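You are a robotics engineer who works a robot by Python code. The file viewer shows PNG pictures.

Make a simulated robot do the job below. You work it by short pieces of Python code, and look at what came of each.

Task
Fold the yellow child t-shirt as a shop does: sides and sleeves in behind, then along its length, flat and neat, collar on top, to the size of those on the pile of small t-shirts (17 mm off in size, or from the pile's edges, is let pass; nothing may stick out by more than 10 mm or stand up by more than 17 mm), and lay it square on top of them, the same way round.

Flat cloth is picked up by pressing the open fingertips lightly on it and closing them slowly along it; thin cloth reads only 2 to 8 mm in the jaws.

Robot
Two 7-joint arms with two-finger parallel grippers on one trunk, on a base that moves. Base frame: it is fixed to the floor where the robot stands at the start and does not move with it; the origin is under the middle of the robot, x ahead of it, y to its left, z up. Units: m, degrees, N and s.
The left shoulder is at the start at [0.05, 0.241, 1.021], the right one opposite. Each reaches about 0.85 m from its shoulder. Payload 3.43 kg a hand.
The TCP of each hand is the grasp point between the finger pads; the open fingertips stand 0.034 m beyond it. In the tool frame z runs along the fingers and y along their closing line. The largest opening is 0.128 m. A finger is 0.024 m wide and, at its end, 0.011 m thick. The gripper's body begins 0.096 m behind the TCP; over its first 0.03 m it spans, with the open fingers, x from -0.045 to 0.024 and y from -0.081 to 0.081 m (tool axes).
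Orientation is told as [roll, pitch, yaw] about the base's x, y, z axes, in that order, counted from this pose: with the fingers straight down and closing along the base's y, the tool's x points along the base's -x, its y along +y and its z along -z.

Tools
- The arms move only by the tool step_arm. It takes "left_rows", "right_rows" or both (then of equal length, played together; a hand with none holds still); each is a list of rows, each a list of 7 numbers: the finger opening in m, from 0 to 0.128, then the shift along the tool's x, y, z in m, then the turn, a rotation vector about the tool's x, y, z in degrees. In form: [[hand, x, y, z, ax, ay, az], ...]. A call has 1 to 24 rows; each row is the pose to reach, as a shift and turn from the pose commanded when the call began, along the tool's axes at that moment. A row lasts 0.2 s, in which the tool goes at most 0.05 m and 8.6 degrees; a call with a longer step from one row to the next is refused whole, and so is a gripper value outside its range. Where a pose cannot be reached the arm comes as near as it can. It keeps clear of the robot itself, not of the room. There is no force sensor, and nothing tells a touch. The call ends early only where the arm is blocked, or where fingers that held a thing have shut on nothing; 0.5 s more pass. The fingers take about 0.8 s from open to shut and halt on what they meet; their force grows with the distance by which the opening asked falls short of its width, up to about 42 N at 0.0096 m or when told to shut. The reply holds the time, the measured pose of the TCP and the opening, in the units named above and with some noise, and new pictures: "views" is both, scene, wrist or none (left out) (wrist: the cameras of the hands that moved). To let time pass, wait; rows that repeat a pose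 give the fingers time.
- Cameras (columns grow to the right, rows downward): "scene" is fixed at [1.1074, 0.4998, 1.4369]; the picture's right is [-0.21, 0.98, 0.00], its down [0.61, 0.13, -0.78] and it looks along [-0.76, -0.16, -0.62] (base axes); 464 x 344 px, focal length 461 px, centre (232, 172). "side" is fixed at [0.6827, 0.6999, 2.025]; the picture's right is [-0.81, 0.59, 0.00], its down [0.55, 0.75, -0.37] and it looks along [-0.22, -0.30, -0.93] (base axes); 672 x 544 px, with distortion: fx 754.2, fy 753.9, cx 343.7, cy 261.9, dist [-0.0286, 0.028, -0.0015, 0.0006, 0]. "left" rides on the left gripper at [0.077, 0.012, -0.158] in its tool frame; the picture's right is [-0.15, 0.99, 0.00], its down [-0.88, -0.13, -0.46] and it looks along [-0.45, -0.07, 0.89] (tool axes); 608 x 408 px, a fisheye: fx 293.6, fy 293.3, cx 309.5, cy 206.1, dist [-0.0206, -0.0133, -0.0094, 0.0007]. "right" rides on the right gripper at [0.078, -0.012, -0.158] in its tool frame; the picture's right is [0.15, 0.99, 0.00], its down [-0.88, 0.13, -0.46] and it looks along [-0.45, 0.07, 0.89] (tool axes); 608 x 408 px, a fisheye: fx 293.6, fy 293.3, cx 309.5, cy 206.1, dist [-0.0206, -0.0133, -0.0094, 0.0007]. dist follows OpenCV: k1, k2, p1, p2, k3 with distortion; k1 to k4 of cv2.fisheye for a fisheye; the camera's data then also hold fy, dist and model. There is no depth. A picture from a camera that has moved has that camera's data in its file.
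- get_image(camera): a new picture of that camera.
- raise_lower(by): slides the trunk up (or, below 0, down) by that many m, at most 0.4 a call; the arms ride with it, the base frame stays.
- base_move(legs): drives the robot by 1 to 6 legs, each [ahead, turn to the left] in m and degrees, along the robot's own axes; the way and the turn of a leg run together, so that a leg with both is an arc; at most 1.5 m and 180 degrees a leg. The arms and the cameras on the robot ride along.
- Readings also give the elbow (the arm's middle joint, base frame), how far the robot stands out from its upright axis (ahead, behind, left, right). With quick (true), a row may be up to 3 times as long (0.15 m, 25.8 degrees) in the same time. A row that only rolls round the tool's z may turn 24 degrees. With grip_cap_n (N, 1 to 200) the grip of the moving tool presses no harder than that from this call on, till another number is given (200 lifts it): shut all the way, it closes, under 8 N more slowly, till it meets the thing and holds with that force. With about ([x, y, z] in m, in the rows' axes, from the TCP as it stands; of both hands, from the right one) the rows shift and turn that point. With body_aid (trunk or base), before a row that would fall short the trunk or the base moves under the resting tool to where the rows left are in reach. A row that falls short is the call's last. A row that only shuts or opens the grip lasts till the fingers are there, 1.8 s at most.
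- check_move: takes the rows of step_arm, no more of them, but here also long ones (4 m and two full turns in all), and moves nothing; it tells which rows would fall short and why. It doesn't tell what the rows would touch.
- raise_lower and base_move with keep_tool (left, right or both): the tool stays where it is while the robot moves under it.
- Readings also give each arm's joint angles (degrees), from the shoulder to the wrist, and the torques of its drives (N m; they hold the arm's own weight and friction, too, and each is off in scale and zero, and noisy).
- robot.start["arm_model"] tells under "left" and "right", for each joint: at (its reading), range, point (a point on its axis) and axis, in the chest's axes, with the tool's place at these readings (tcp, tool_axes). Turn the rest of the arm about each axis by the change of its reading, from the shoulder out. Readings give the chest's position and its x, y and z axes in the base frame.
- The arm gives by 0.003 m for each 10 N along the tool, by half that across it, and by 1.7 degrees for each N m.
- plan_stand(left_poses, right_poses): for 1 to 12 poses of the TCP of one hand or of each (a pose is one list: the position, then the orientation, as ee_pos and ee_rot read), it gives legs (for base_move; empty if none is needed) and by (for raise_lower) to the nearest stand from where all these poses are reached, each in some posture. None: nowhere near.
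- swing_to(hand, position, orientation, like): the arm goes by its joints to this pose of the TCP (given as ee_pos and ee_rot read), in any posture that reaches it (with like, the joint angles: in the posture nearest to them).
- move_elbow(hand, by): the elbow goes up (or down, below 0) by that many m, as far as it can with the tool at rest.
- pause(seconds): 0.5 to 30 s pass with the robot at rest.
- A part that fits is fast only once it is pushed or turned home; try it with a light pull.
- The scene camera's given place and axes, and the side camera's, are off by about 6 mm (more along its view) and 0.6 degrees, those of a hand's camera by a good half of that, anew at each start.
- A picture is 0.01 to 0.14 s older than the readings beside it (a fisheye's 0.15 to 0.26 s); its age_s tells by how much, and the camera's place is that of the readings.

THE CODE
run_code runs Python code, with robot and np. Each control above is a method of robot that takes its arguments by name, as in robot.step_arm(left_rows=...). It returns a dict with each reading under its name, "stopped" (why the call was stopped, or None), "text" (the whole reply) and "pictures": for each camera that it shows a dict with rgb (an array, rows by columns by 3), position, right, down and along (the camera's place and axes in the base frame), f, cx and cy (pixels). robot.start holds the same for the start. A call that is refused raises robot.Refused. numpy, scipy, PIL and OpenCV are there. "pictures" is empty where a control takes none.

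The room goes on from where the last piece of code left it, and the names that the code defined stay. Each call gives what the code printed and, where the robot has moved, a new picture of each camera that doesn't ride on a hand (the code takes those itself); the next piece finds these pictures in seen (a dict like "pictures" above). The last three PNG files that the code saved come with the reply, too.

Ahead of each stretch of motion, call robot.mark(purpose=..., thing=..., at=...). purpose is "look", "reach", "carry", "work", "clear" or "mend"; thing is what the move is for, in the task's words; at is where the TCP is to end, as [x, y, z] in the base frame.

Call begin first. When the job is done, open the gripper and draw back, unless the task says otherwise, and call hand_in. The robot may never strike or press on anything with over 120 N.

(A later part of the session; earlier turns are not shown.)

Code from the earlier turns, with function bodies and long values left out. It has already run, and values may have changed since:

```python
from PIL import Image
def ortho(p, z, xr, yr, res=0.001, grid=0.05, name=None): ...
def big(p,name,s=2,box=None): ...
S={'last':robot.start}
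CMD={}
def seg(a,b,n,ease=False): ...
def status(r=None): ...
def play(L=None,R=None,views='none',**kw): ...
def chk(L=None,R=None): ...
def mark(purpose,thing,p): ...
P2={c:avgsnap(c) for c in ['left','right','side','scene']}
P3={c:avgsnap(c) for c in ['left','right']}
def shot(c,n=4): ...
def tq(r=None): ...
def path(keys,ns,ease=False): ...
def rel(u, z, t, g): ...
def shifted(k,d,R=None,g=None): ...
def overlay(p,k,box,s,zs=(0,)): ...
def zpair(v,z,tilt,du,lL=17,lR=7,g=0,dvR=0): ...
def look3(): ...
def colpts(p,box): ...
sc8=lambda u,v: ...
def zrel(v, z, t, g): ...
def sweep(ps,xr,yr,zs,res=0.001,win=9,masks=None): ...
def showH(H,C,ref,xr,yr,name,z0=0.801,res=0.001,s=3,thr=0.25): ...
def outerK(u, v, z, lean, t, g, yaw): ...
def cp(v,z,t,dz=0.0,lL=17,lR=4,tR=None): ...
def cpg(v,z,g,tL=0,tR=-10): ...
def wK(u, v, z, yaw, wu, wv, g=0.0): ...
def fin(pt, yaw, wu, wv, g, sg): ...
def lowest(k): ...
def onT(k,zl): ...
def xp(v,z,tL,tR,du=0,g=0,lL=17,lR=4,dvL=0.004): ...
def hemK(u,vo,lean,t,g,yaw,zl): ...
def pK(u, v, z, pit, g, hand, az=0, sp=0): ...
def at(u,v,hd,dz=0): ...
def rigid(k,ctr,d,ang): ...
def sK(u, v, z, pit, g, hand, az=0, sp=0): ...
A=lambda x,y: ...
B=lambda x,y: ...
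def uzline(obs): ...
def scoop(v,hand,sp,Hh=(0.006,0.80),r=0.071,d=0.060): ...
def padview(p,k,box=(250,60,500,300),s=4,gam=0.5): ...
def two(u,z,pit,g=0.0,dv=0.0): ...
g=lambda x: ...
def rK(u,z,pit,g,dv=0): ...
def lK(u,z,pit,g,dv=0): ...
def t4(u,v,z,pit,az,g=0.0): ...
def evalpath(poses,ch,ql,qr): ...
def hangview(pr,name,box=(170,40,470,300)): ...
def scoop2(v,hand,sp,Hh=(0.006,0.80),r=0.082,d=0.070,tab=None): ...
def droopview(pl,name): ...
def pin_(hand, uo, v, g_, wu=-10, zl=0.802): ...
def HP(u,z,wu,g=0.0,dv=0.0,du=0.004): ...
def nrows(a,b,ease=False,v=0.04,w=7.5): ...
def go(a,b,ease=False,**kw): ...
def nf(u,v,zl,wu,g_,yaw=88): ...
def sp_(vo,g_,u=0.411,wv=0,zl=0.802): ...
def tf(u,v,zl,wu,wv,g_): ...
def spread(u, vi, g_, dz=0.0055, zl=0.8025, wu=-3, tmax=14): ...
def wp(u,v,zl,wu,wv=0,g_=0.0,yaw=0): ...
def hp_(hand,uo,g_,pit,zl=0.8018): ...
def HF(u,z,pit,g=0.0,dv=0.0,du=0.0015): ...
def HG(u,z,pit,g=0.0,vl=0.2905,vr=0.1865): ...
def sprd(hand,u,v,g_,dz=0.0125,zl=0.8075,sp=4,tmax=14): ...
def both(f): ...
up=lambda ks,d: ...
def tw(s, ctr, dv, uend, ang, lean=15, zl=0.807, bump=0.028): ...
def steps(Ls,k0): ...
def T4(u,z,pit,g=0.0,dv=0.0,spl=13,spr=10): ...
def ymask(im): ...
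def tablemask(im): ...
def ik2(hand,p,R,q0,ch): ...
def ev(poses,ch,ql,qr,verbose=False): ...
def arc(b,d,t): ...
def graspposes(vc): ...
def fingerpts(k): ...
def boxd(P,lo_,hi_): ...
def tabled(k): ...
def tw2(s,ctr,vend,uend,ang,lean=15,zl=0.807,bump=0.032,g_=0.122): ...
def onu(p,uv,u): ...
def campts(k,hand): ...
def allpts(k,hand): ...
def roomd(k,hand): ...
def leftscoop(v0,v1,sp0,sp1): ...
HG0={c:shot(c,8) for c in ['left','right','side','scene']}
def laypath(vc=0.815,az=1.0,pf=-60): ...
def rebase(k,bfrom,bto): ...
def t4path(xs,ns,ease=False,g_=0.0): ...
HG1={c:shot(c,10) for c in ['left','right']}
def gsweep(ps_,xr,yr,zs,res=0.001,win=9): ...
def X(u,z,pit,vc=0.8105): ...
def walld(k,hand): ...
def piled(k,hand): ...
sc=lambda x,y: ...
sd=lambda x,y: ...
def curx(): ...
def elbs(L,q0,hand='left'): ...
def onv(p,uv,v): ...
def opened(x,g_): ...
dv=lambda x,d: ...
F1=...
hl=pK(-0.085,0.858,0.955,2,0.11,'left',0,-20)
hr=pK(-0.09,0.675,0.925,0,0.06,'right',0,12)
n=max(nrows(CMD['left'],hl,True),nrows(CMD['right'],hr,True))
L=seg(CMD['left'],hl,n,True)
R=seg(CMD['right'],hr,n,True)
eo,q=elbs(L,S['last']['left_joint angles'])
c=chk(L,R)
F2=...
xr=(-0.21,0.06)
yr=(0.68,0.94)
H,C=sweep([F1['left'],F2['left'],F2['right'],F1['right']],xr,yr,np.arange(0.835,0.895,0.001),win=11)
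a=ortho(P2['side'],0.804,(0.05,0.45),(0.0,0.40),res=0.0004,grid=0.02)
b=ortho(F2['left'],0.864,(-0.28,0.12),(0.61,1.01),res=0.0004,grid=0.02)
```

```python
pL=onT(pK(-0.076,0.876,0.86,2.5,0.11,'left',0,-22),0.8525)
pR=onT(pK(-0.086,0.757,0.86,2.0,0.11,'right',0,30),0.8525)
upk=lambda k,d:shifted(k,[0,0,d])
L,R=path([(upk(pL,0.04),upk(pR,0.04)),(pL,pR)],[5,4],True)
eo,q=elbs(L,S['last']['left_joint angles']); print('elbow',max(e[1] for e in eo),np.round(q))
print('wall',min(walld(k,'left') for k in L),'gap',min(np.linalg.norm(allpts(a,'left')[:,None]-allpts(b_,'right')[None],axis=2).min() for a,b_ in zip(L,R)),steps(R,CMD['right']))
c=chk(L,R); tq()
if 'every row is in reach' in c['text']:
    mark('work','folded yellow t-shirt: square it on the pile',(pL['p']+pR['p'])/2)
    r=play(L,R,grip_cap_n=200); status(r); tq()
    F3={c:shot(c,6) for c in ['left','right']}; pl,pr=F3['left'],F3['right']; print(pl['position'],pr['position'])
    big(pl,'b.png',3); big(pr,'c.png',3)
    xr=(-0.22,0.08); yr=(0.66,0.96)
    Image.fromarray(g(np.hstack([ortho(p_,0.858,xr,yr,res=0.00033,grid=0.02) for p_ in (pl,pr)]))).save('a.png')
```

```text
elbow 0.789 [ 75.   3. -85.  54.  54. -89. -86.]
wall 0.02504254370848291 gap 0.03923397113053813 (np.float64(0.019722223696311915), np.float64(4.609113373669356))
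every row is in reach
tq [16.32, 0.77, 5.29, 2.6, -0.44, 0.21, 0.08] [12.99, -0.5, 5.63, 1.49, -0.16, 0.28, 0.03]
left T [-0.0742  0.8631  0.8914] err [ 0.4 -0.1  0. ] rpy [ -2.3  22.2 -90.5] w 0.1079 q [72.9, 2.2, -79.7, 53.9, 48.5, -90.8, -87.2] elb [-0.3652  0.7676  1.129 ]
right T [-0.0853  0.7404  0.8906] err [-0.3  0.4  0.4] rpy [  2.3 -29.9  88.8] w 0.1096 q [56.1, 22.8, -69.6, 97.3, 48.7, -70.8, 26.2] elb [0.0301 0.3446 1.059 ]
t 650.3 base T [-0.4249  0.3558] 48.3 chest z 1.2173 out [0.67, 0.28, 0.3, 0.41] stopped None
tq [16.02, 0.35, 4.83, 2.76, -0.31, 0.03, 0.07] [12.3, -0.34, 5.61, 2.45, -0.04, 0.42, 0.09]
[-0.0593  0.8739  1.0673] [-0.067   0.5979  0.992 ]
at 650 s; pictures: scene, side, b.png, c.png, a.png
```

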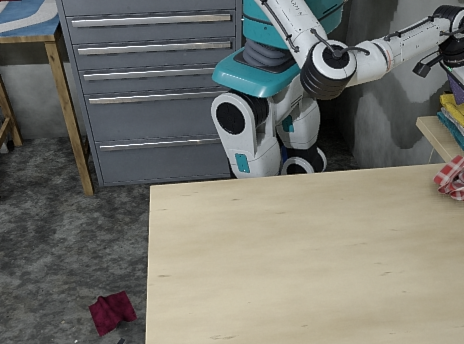

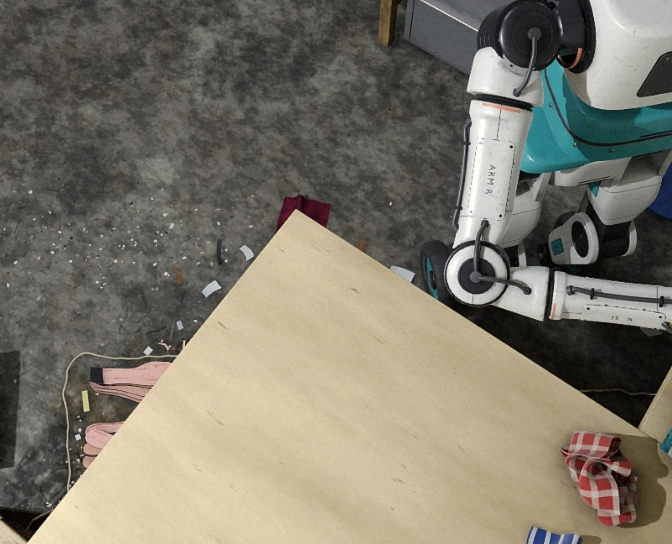

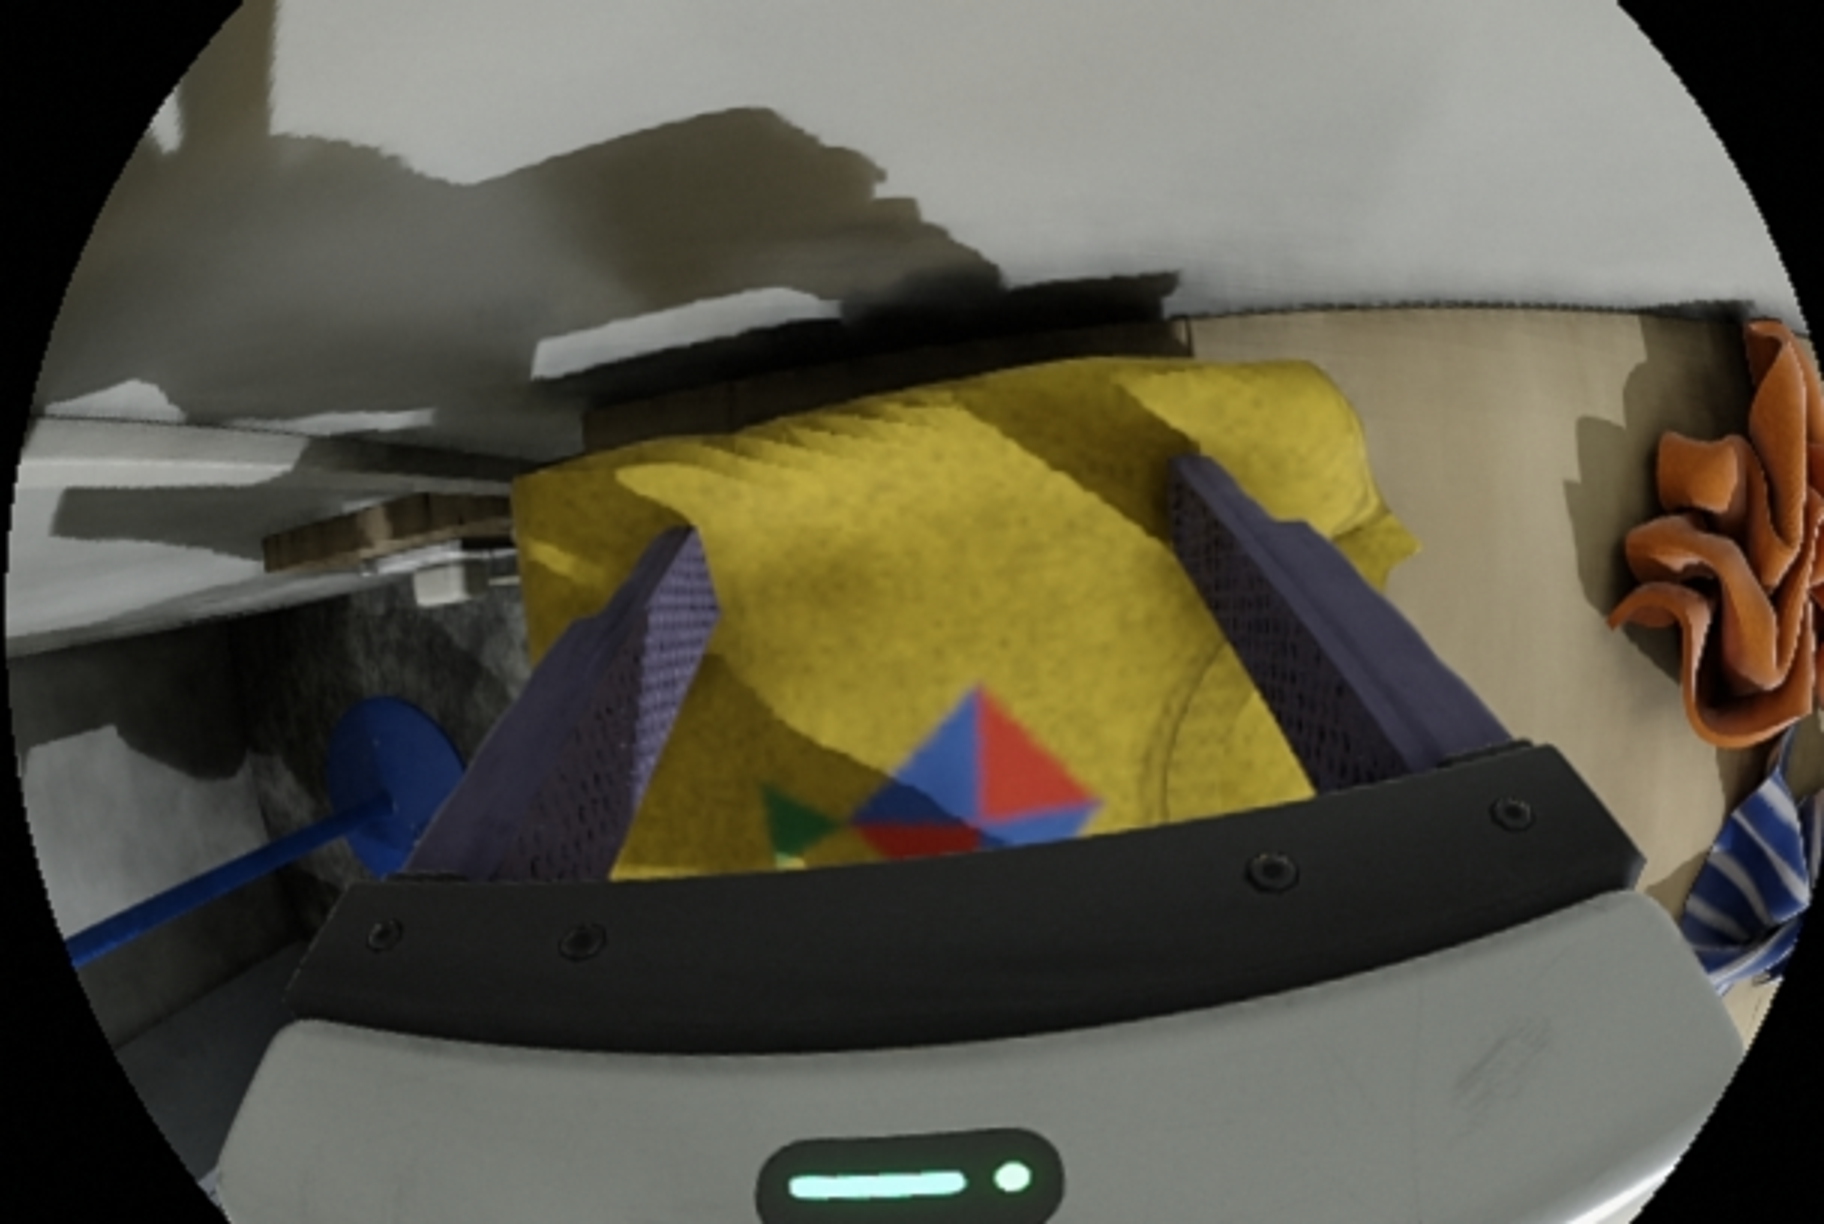

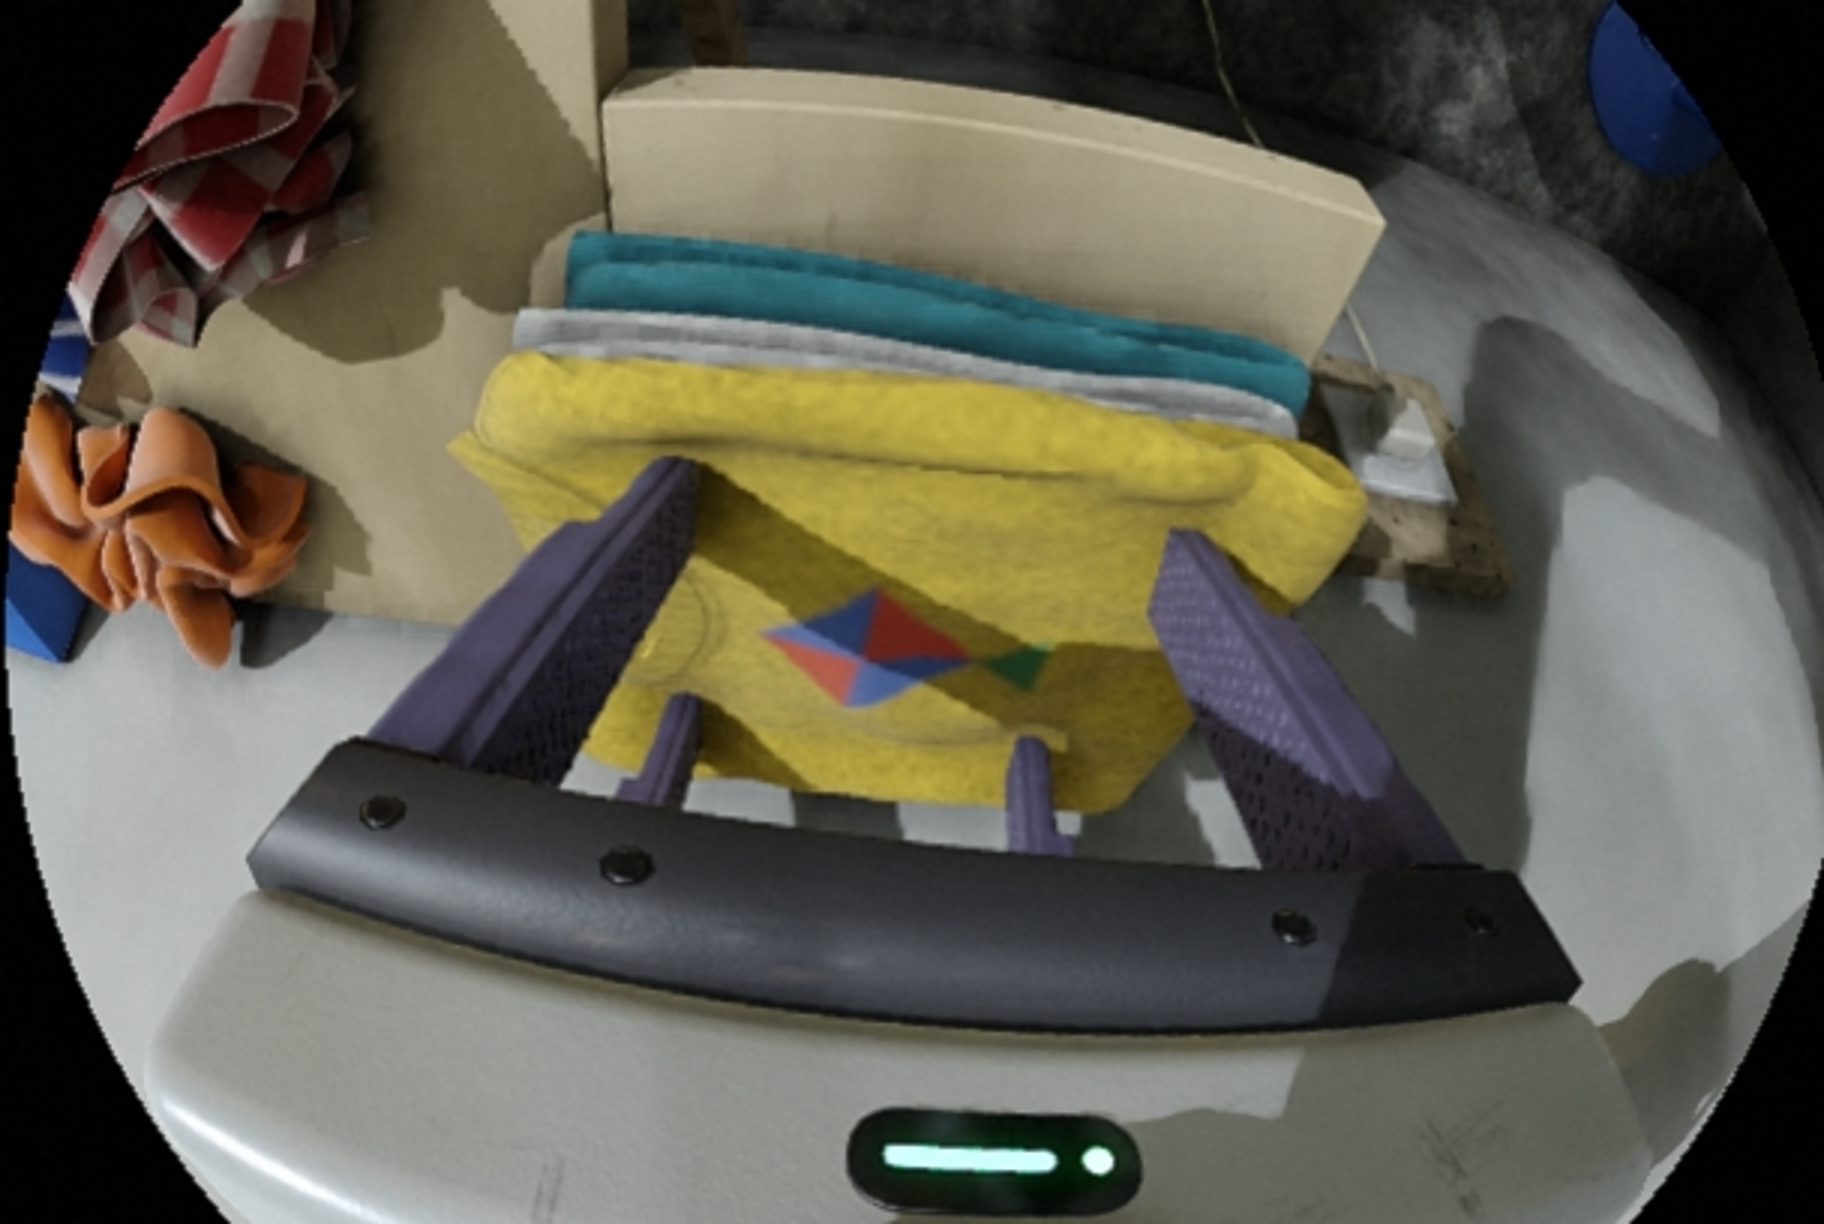

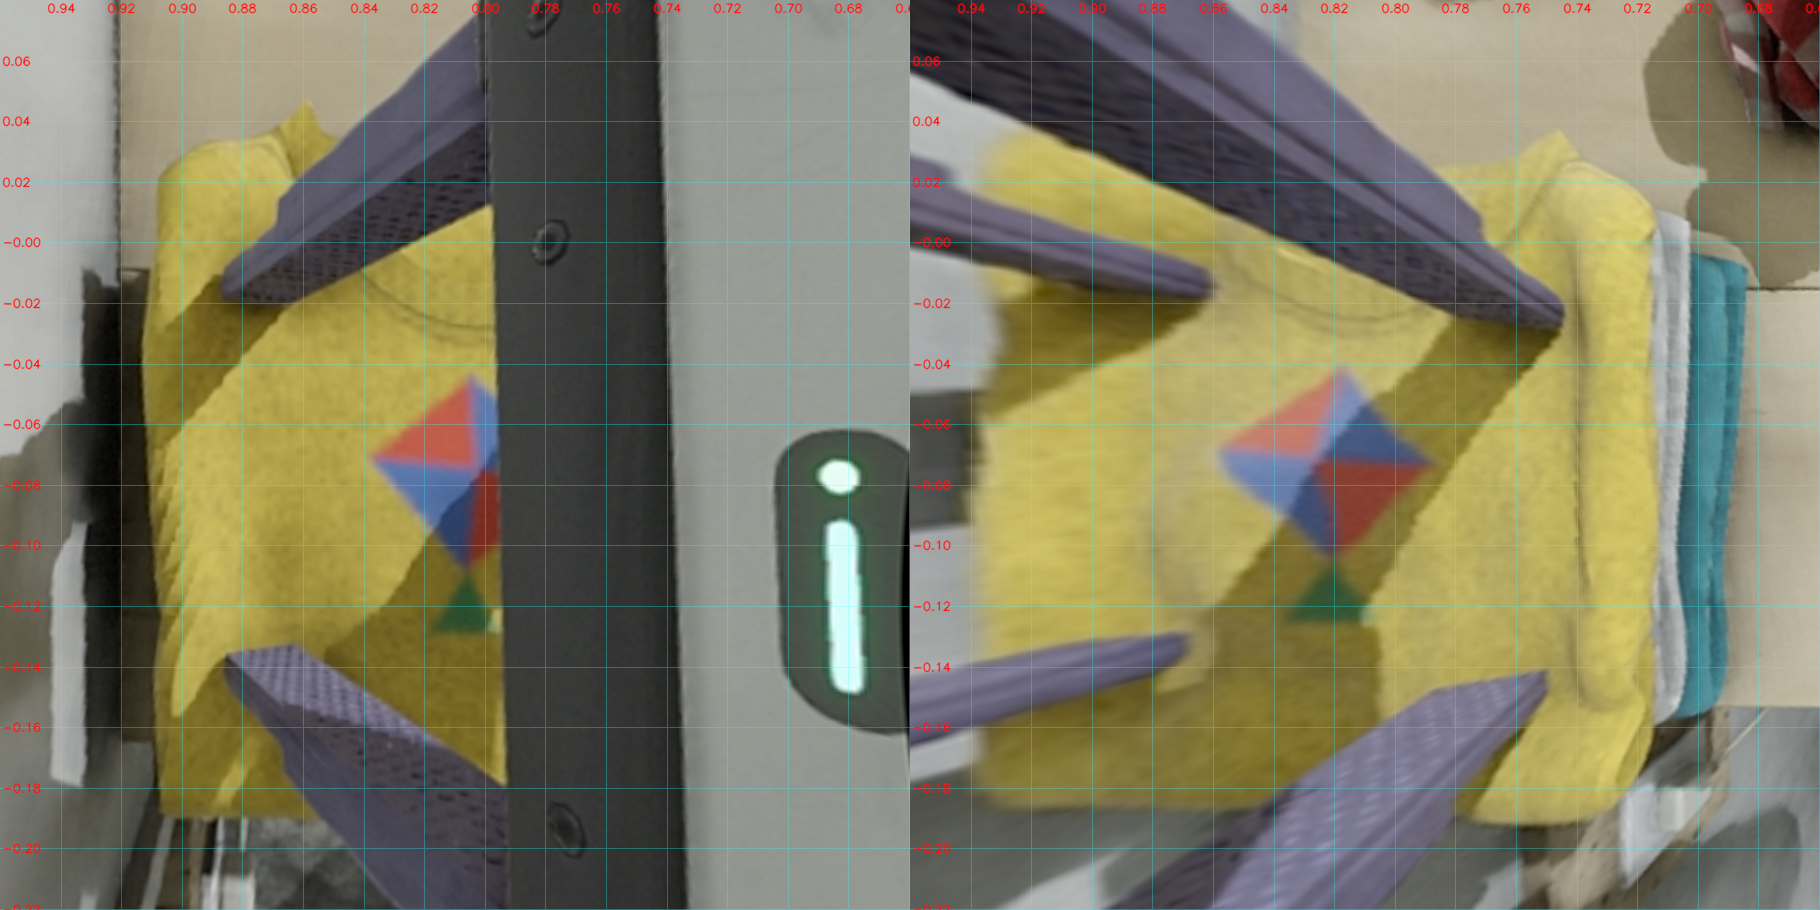

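```python
qL=shifted(pL,[-0.011,0,-0.0012]); qR=shifted(pR,[0.003,0,-0.0012])
L,R=path([(qL,qR)],[4],True)
r=play(L,R); status(r); tq()
F4={c:shot(c,6) for c in ['left','right']}; pl,pr=F4['left'],F4['right']
xr=(-0.22,0.08); yr=(0.66,0.96)
Image.fromarray(g(np.hstack([ortho(p_,0.858,xr,yr,res=0.00033,grid=0.02) for p_ in (pl,pr)]))).save('a.png'); big(pr,'c.png',3)
```

```text
left T [-0.0851  0.8631  0.8903] err [ 0.6 -0.1  0.1] rpy [ -2.4  21.9 -90.5] w 0.1079 q [72.3, 4.7, -79.5, 57.9, 48.6, -91.8, -86.2] elb [-0.3759  0.7765  1.126 ]
right T [-0.0826  0.7398  0.8895] err [-0.6 -0.2  0.5] rpy [  2.4 -29.9  88.8] w 0.1096 q [56.0, 23.1, -69.5, 97.1, 48.9, -70.5, 25.7] elb [0.0307 0.3433 1.059 ]
t 651.7 base T [-0.4249  0.3558] 48.3 chest z 1.2173 out [0.67, 0.28, 0.32, 0.41] stopped None
tq [15.35, 0.43, 4.6, 2.25, -0.24, -0.07, 0.01] [12.44, 0.1, 5.19, 1.73, -0.24, 0.29, 0.07]
at 652 s; pictures: scene, side, a.png, c.png
```

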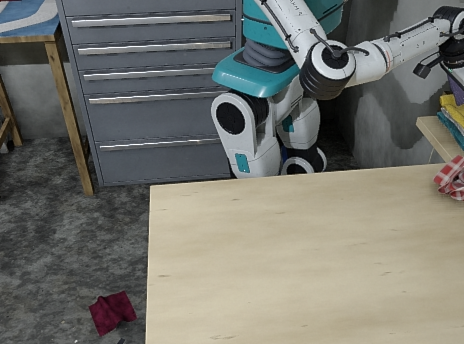

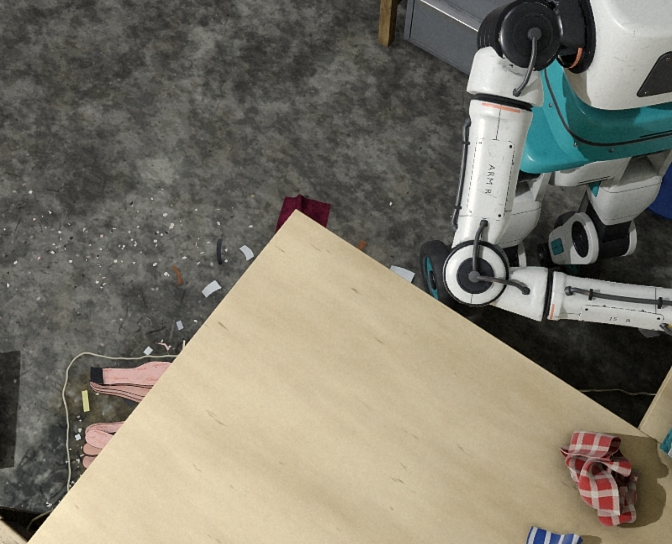

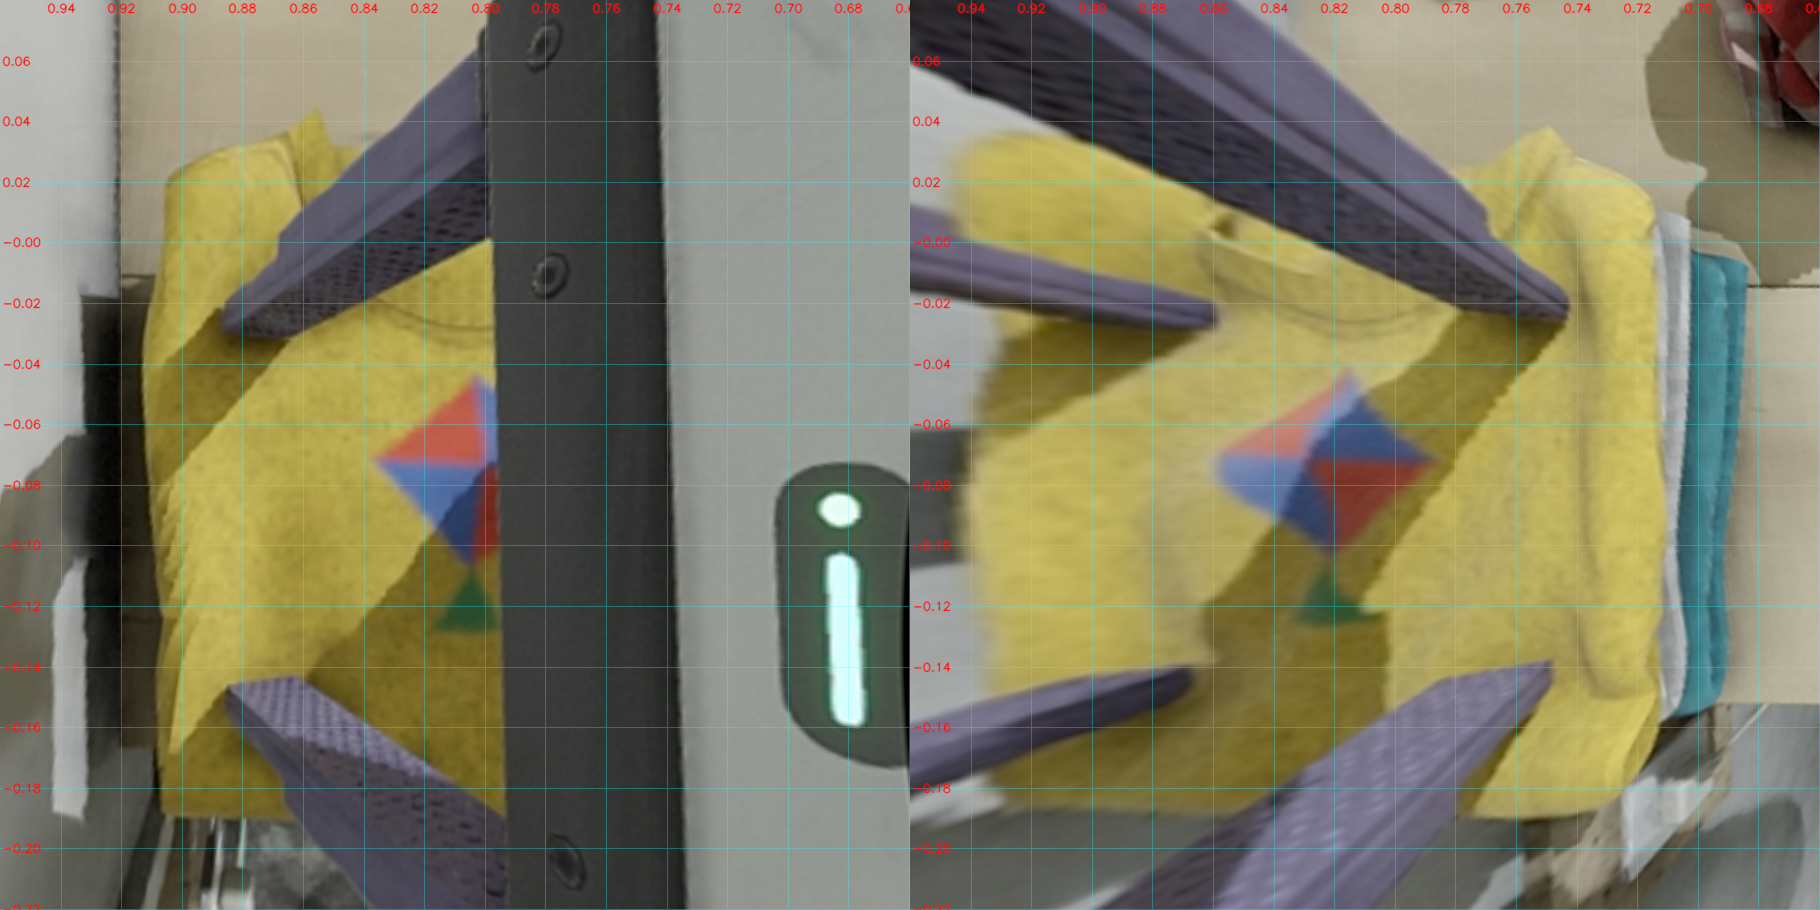

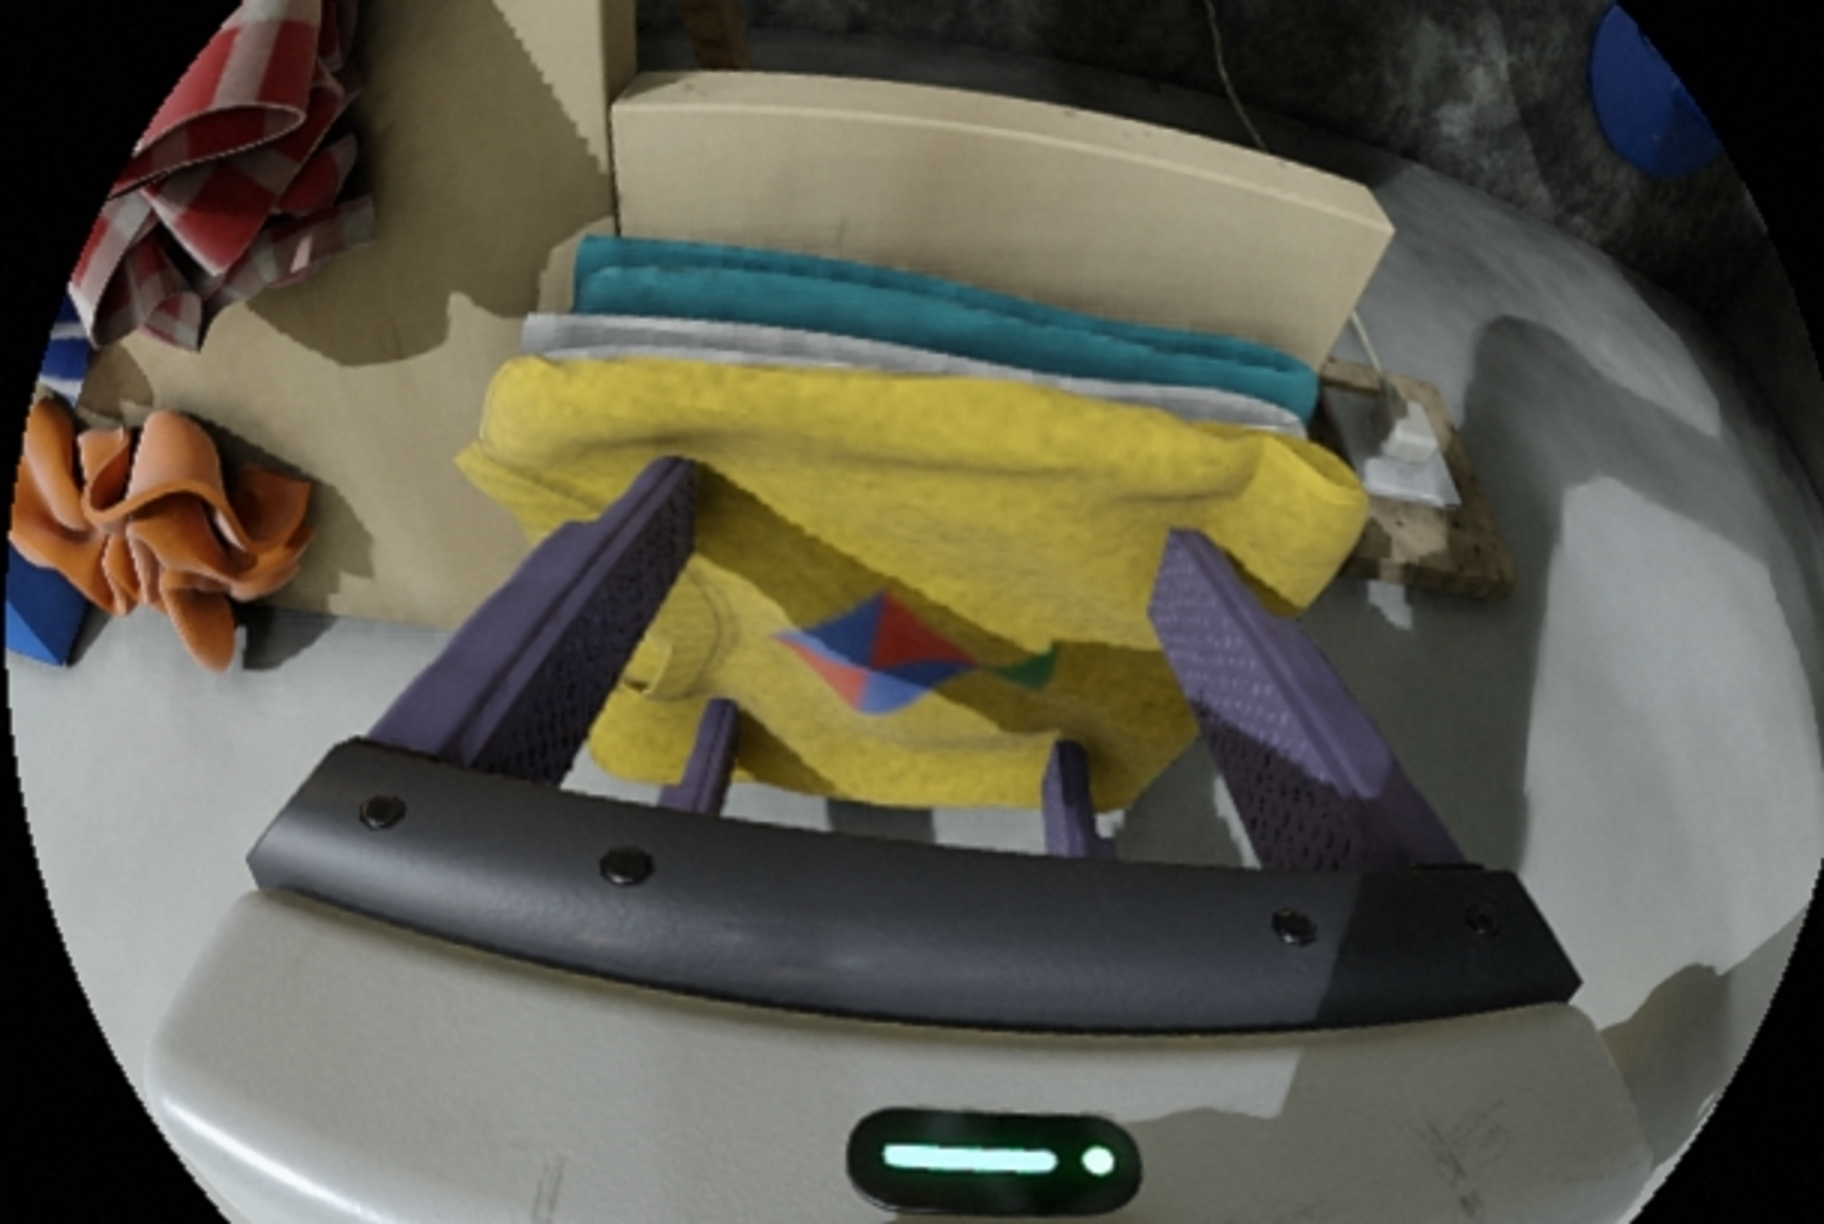

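```python
def tk(vi,zi,uc=-0.082,g_=0.07,sp=10):
    # right hand; (vi,zi) is the fingertips' corner on the pile's side
    k=pK(uc,vi,zi,0,g_,'right',0,sp); return shifted(k,k['R'][:,0]*0.012)
print(tk(0.7,0.85)['R'][:,0])
R=seg(CMD['right'],shifted(CMD['right'],[0,-0.008,0.026]),2)
R+=seg(R[-1],tk(0.696,0.882),4)+seg(tk(0.696,0.882),tk(0.700,0.853),2)
R2=seg(tk(0.700,0.853),tk(0.722,0.8445),4)+seg(tk(0.722,0.8445),tk(0.729,0.8455),2)
print(steps(R+R2,CMD['right']),[round(float(lowest(k)),3) for k in R+R2])
c=chk(None,R+R2)
if 'every row is in reach' in c['text']:
    mark('work','folded yellow t-shirt: tuck its right side in',R2[-1]['p'])
    r=play(None,R); T0=shot('right',6); r=play(None,R2); status(r); tq()
    F5={c:shot(c,6) for c in ['left','right']}; pl,pr=F5['left'],F5['right']
    Image.fromarray(g(np.hstack([ortho(p_,0.858,xr,yr,res=0.00033,grid=0.02) for p_ in (pl,pr)]))).save('a.png'); big(pr,'c.png',3); big(T0,'b.png',3)
```

```text
[-0.     -0.9848 -0.1736]
(np.float64(0.014637281168304515), np.float64(5.024684696590539)) [0.864, 0.877, 0.877, 0.877, 0.877, 0.878, 0.863, 0.849, 0.847, 0.845, 0.842, 0.84, 0.841, 0.841]
every row is in reach
left T [-0.0851  0.8633  0.8908] err [ 0.5 -0.   0.6] rpy [ -2.3  22.  -90.5] w 0.1099 q [72.2, 4.9, -79.5, 58.2, 48.5, -91.8, -86.0] elb [-0.3768  0.7768  1.126 ]
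right T [-0.0826  0.7114  0.8778] err [-0.6  0.1  0.9] rpy [  0.  -10.1  89.9] w 0.0703 q [62.7, 15.6, -72.8, 86.6, 59.1, -87.5, 23.4] elb [0.0195 0.3882 1.083 ]
t 658.1 base T [-0.4249  0.3558] 48.3 chest z 1.2173 out [0.67, 0.28, 0.32, 0.37] stopped None
tq [16.13, 0.16, 4.56, 2.44, -0.33, 0.12, 0.0] [14.05, -1.4, 5.83, 1.55, 0.03, 0.19, 0.03]
at 658 s; pictures: scene, side, a.png, c.png, b.png
```

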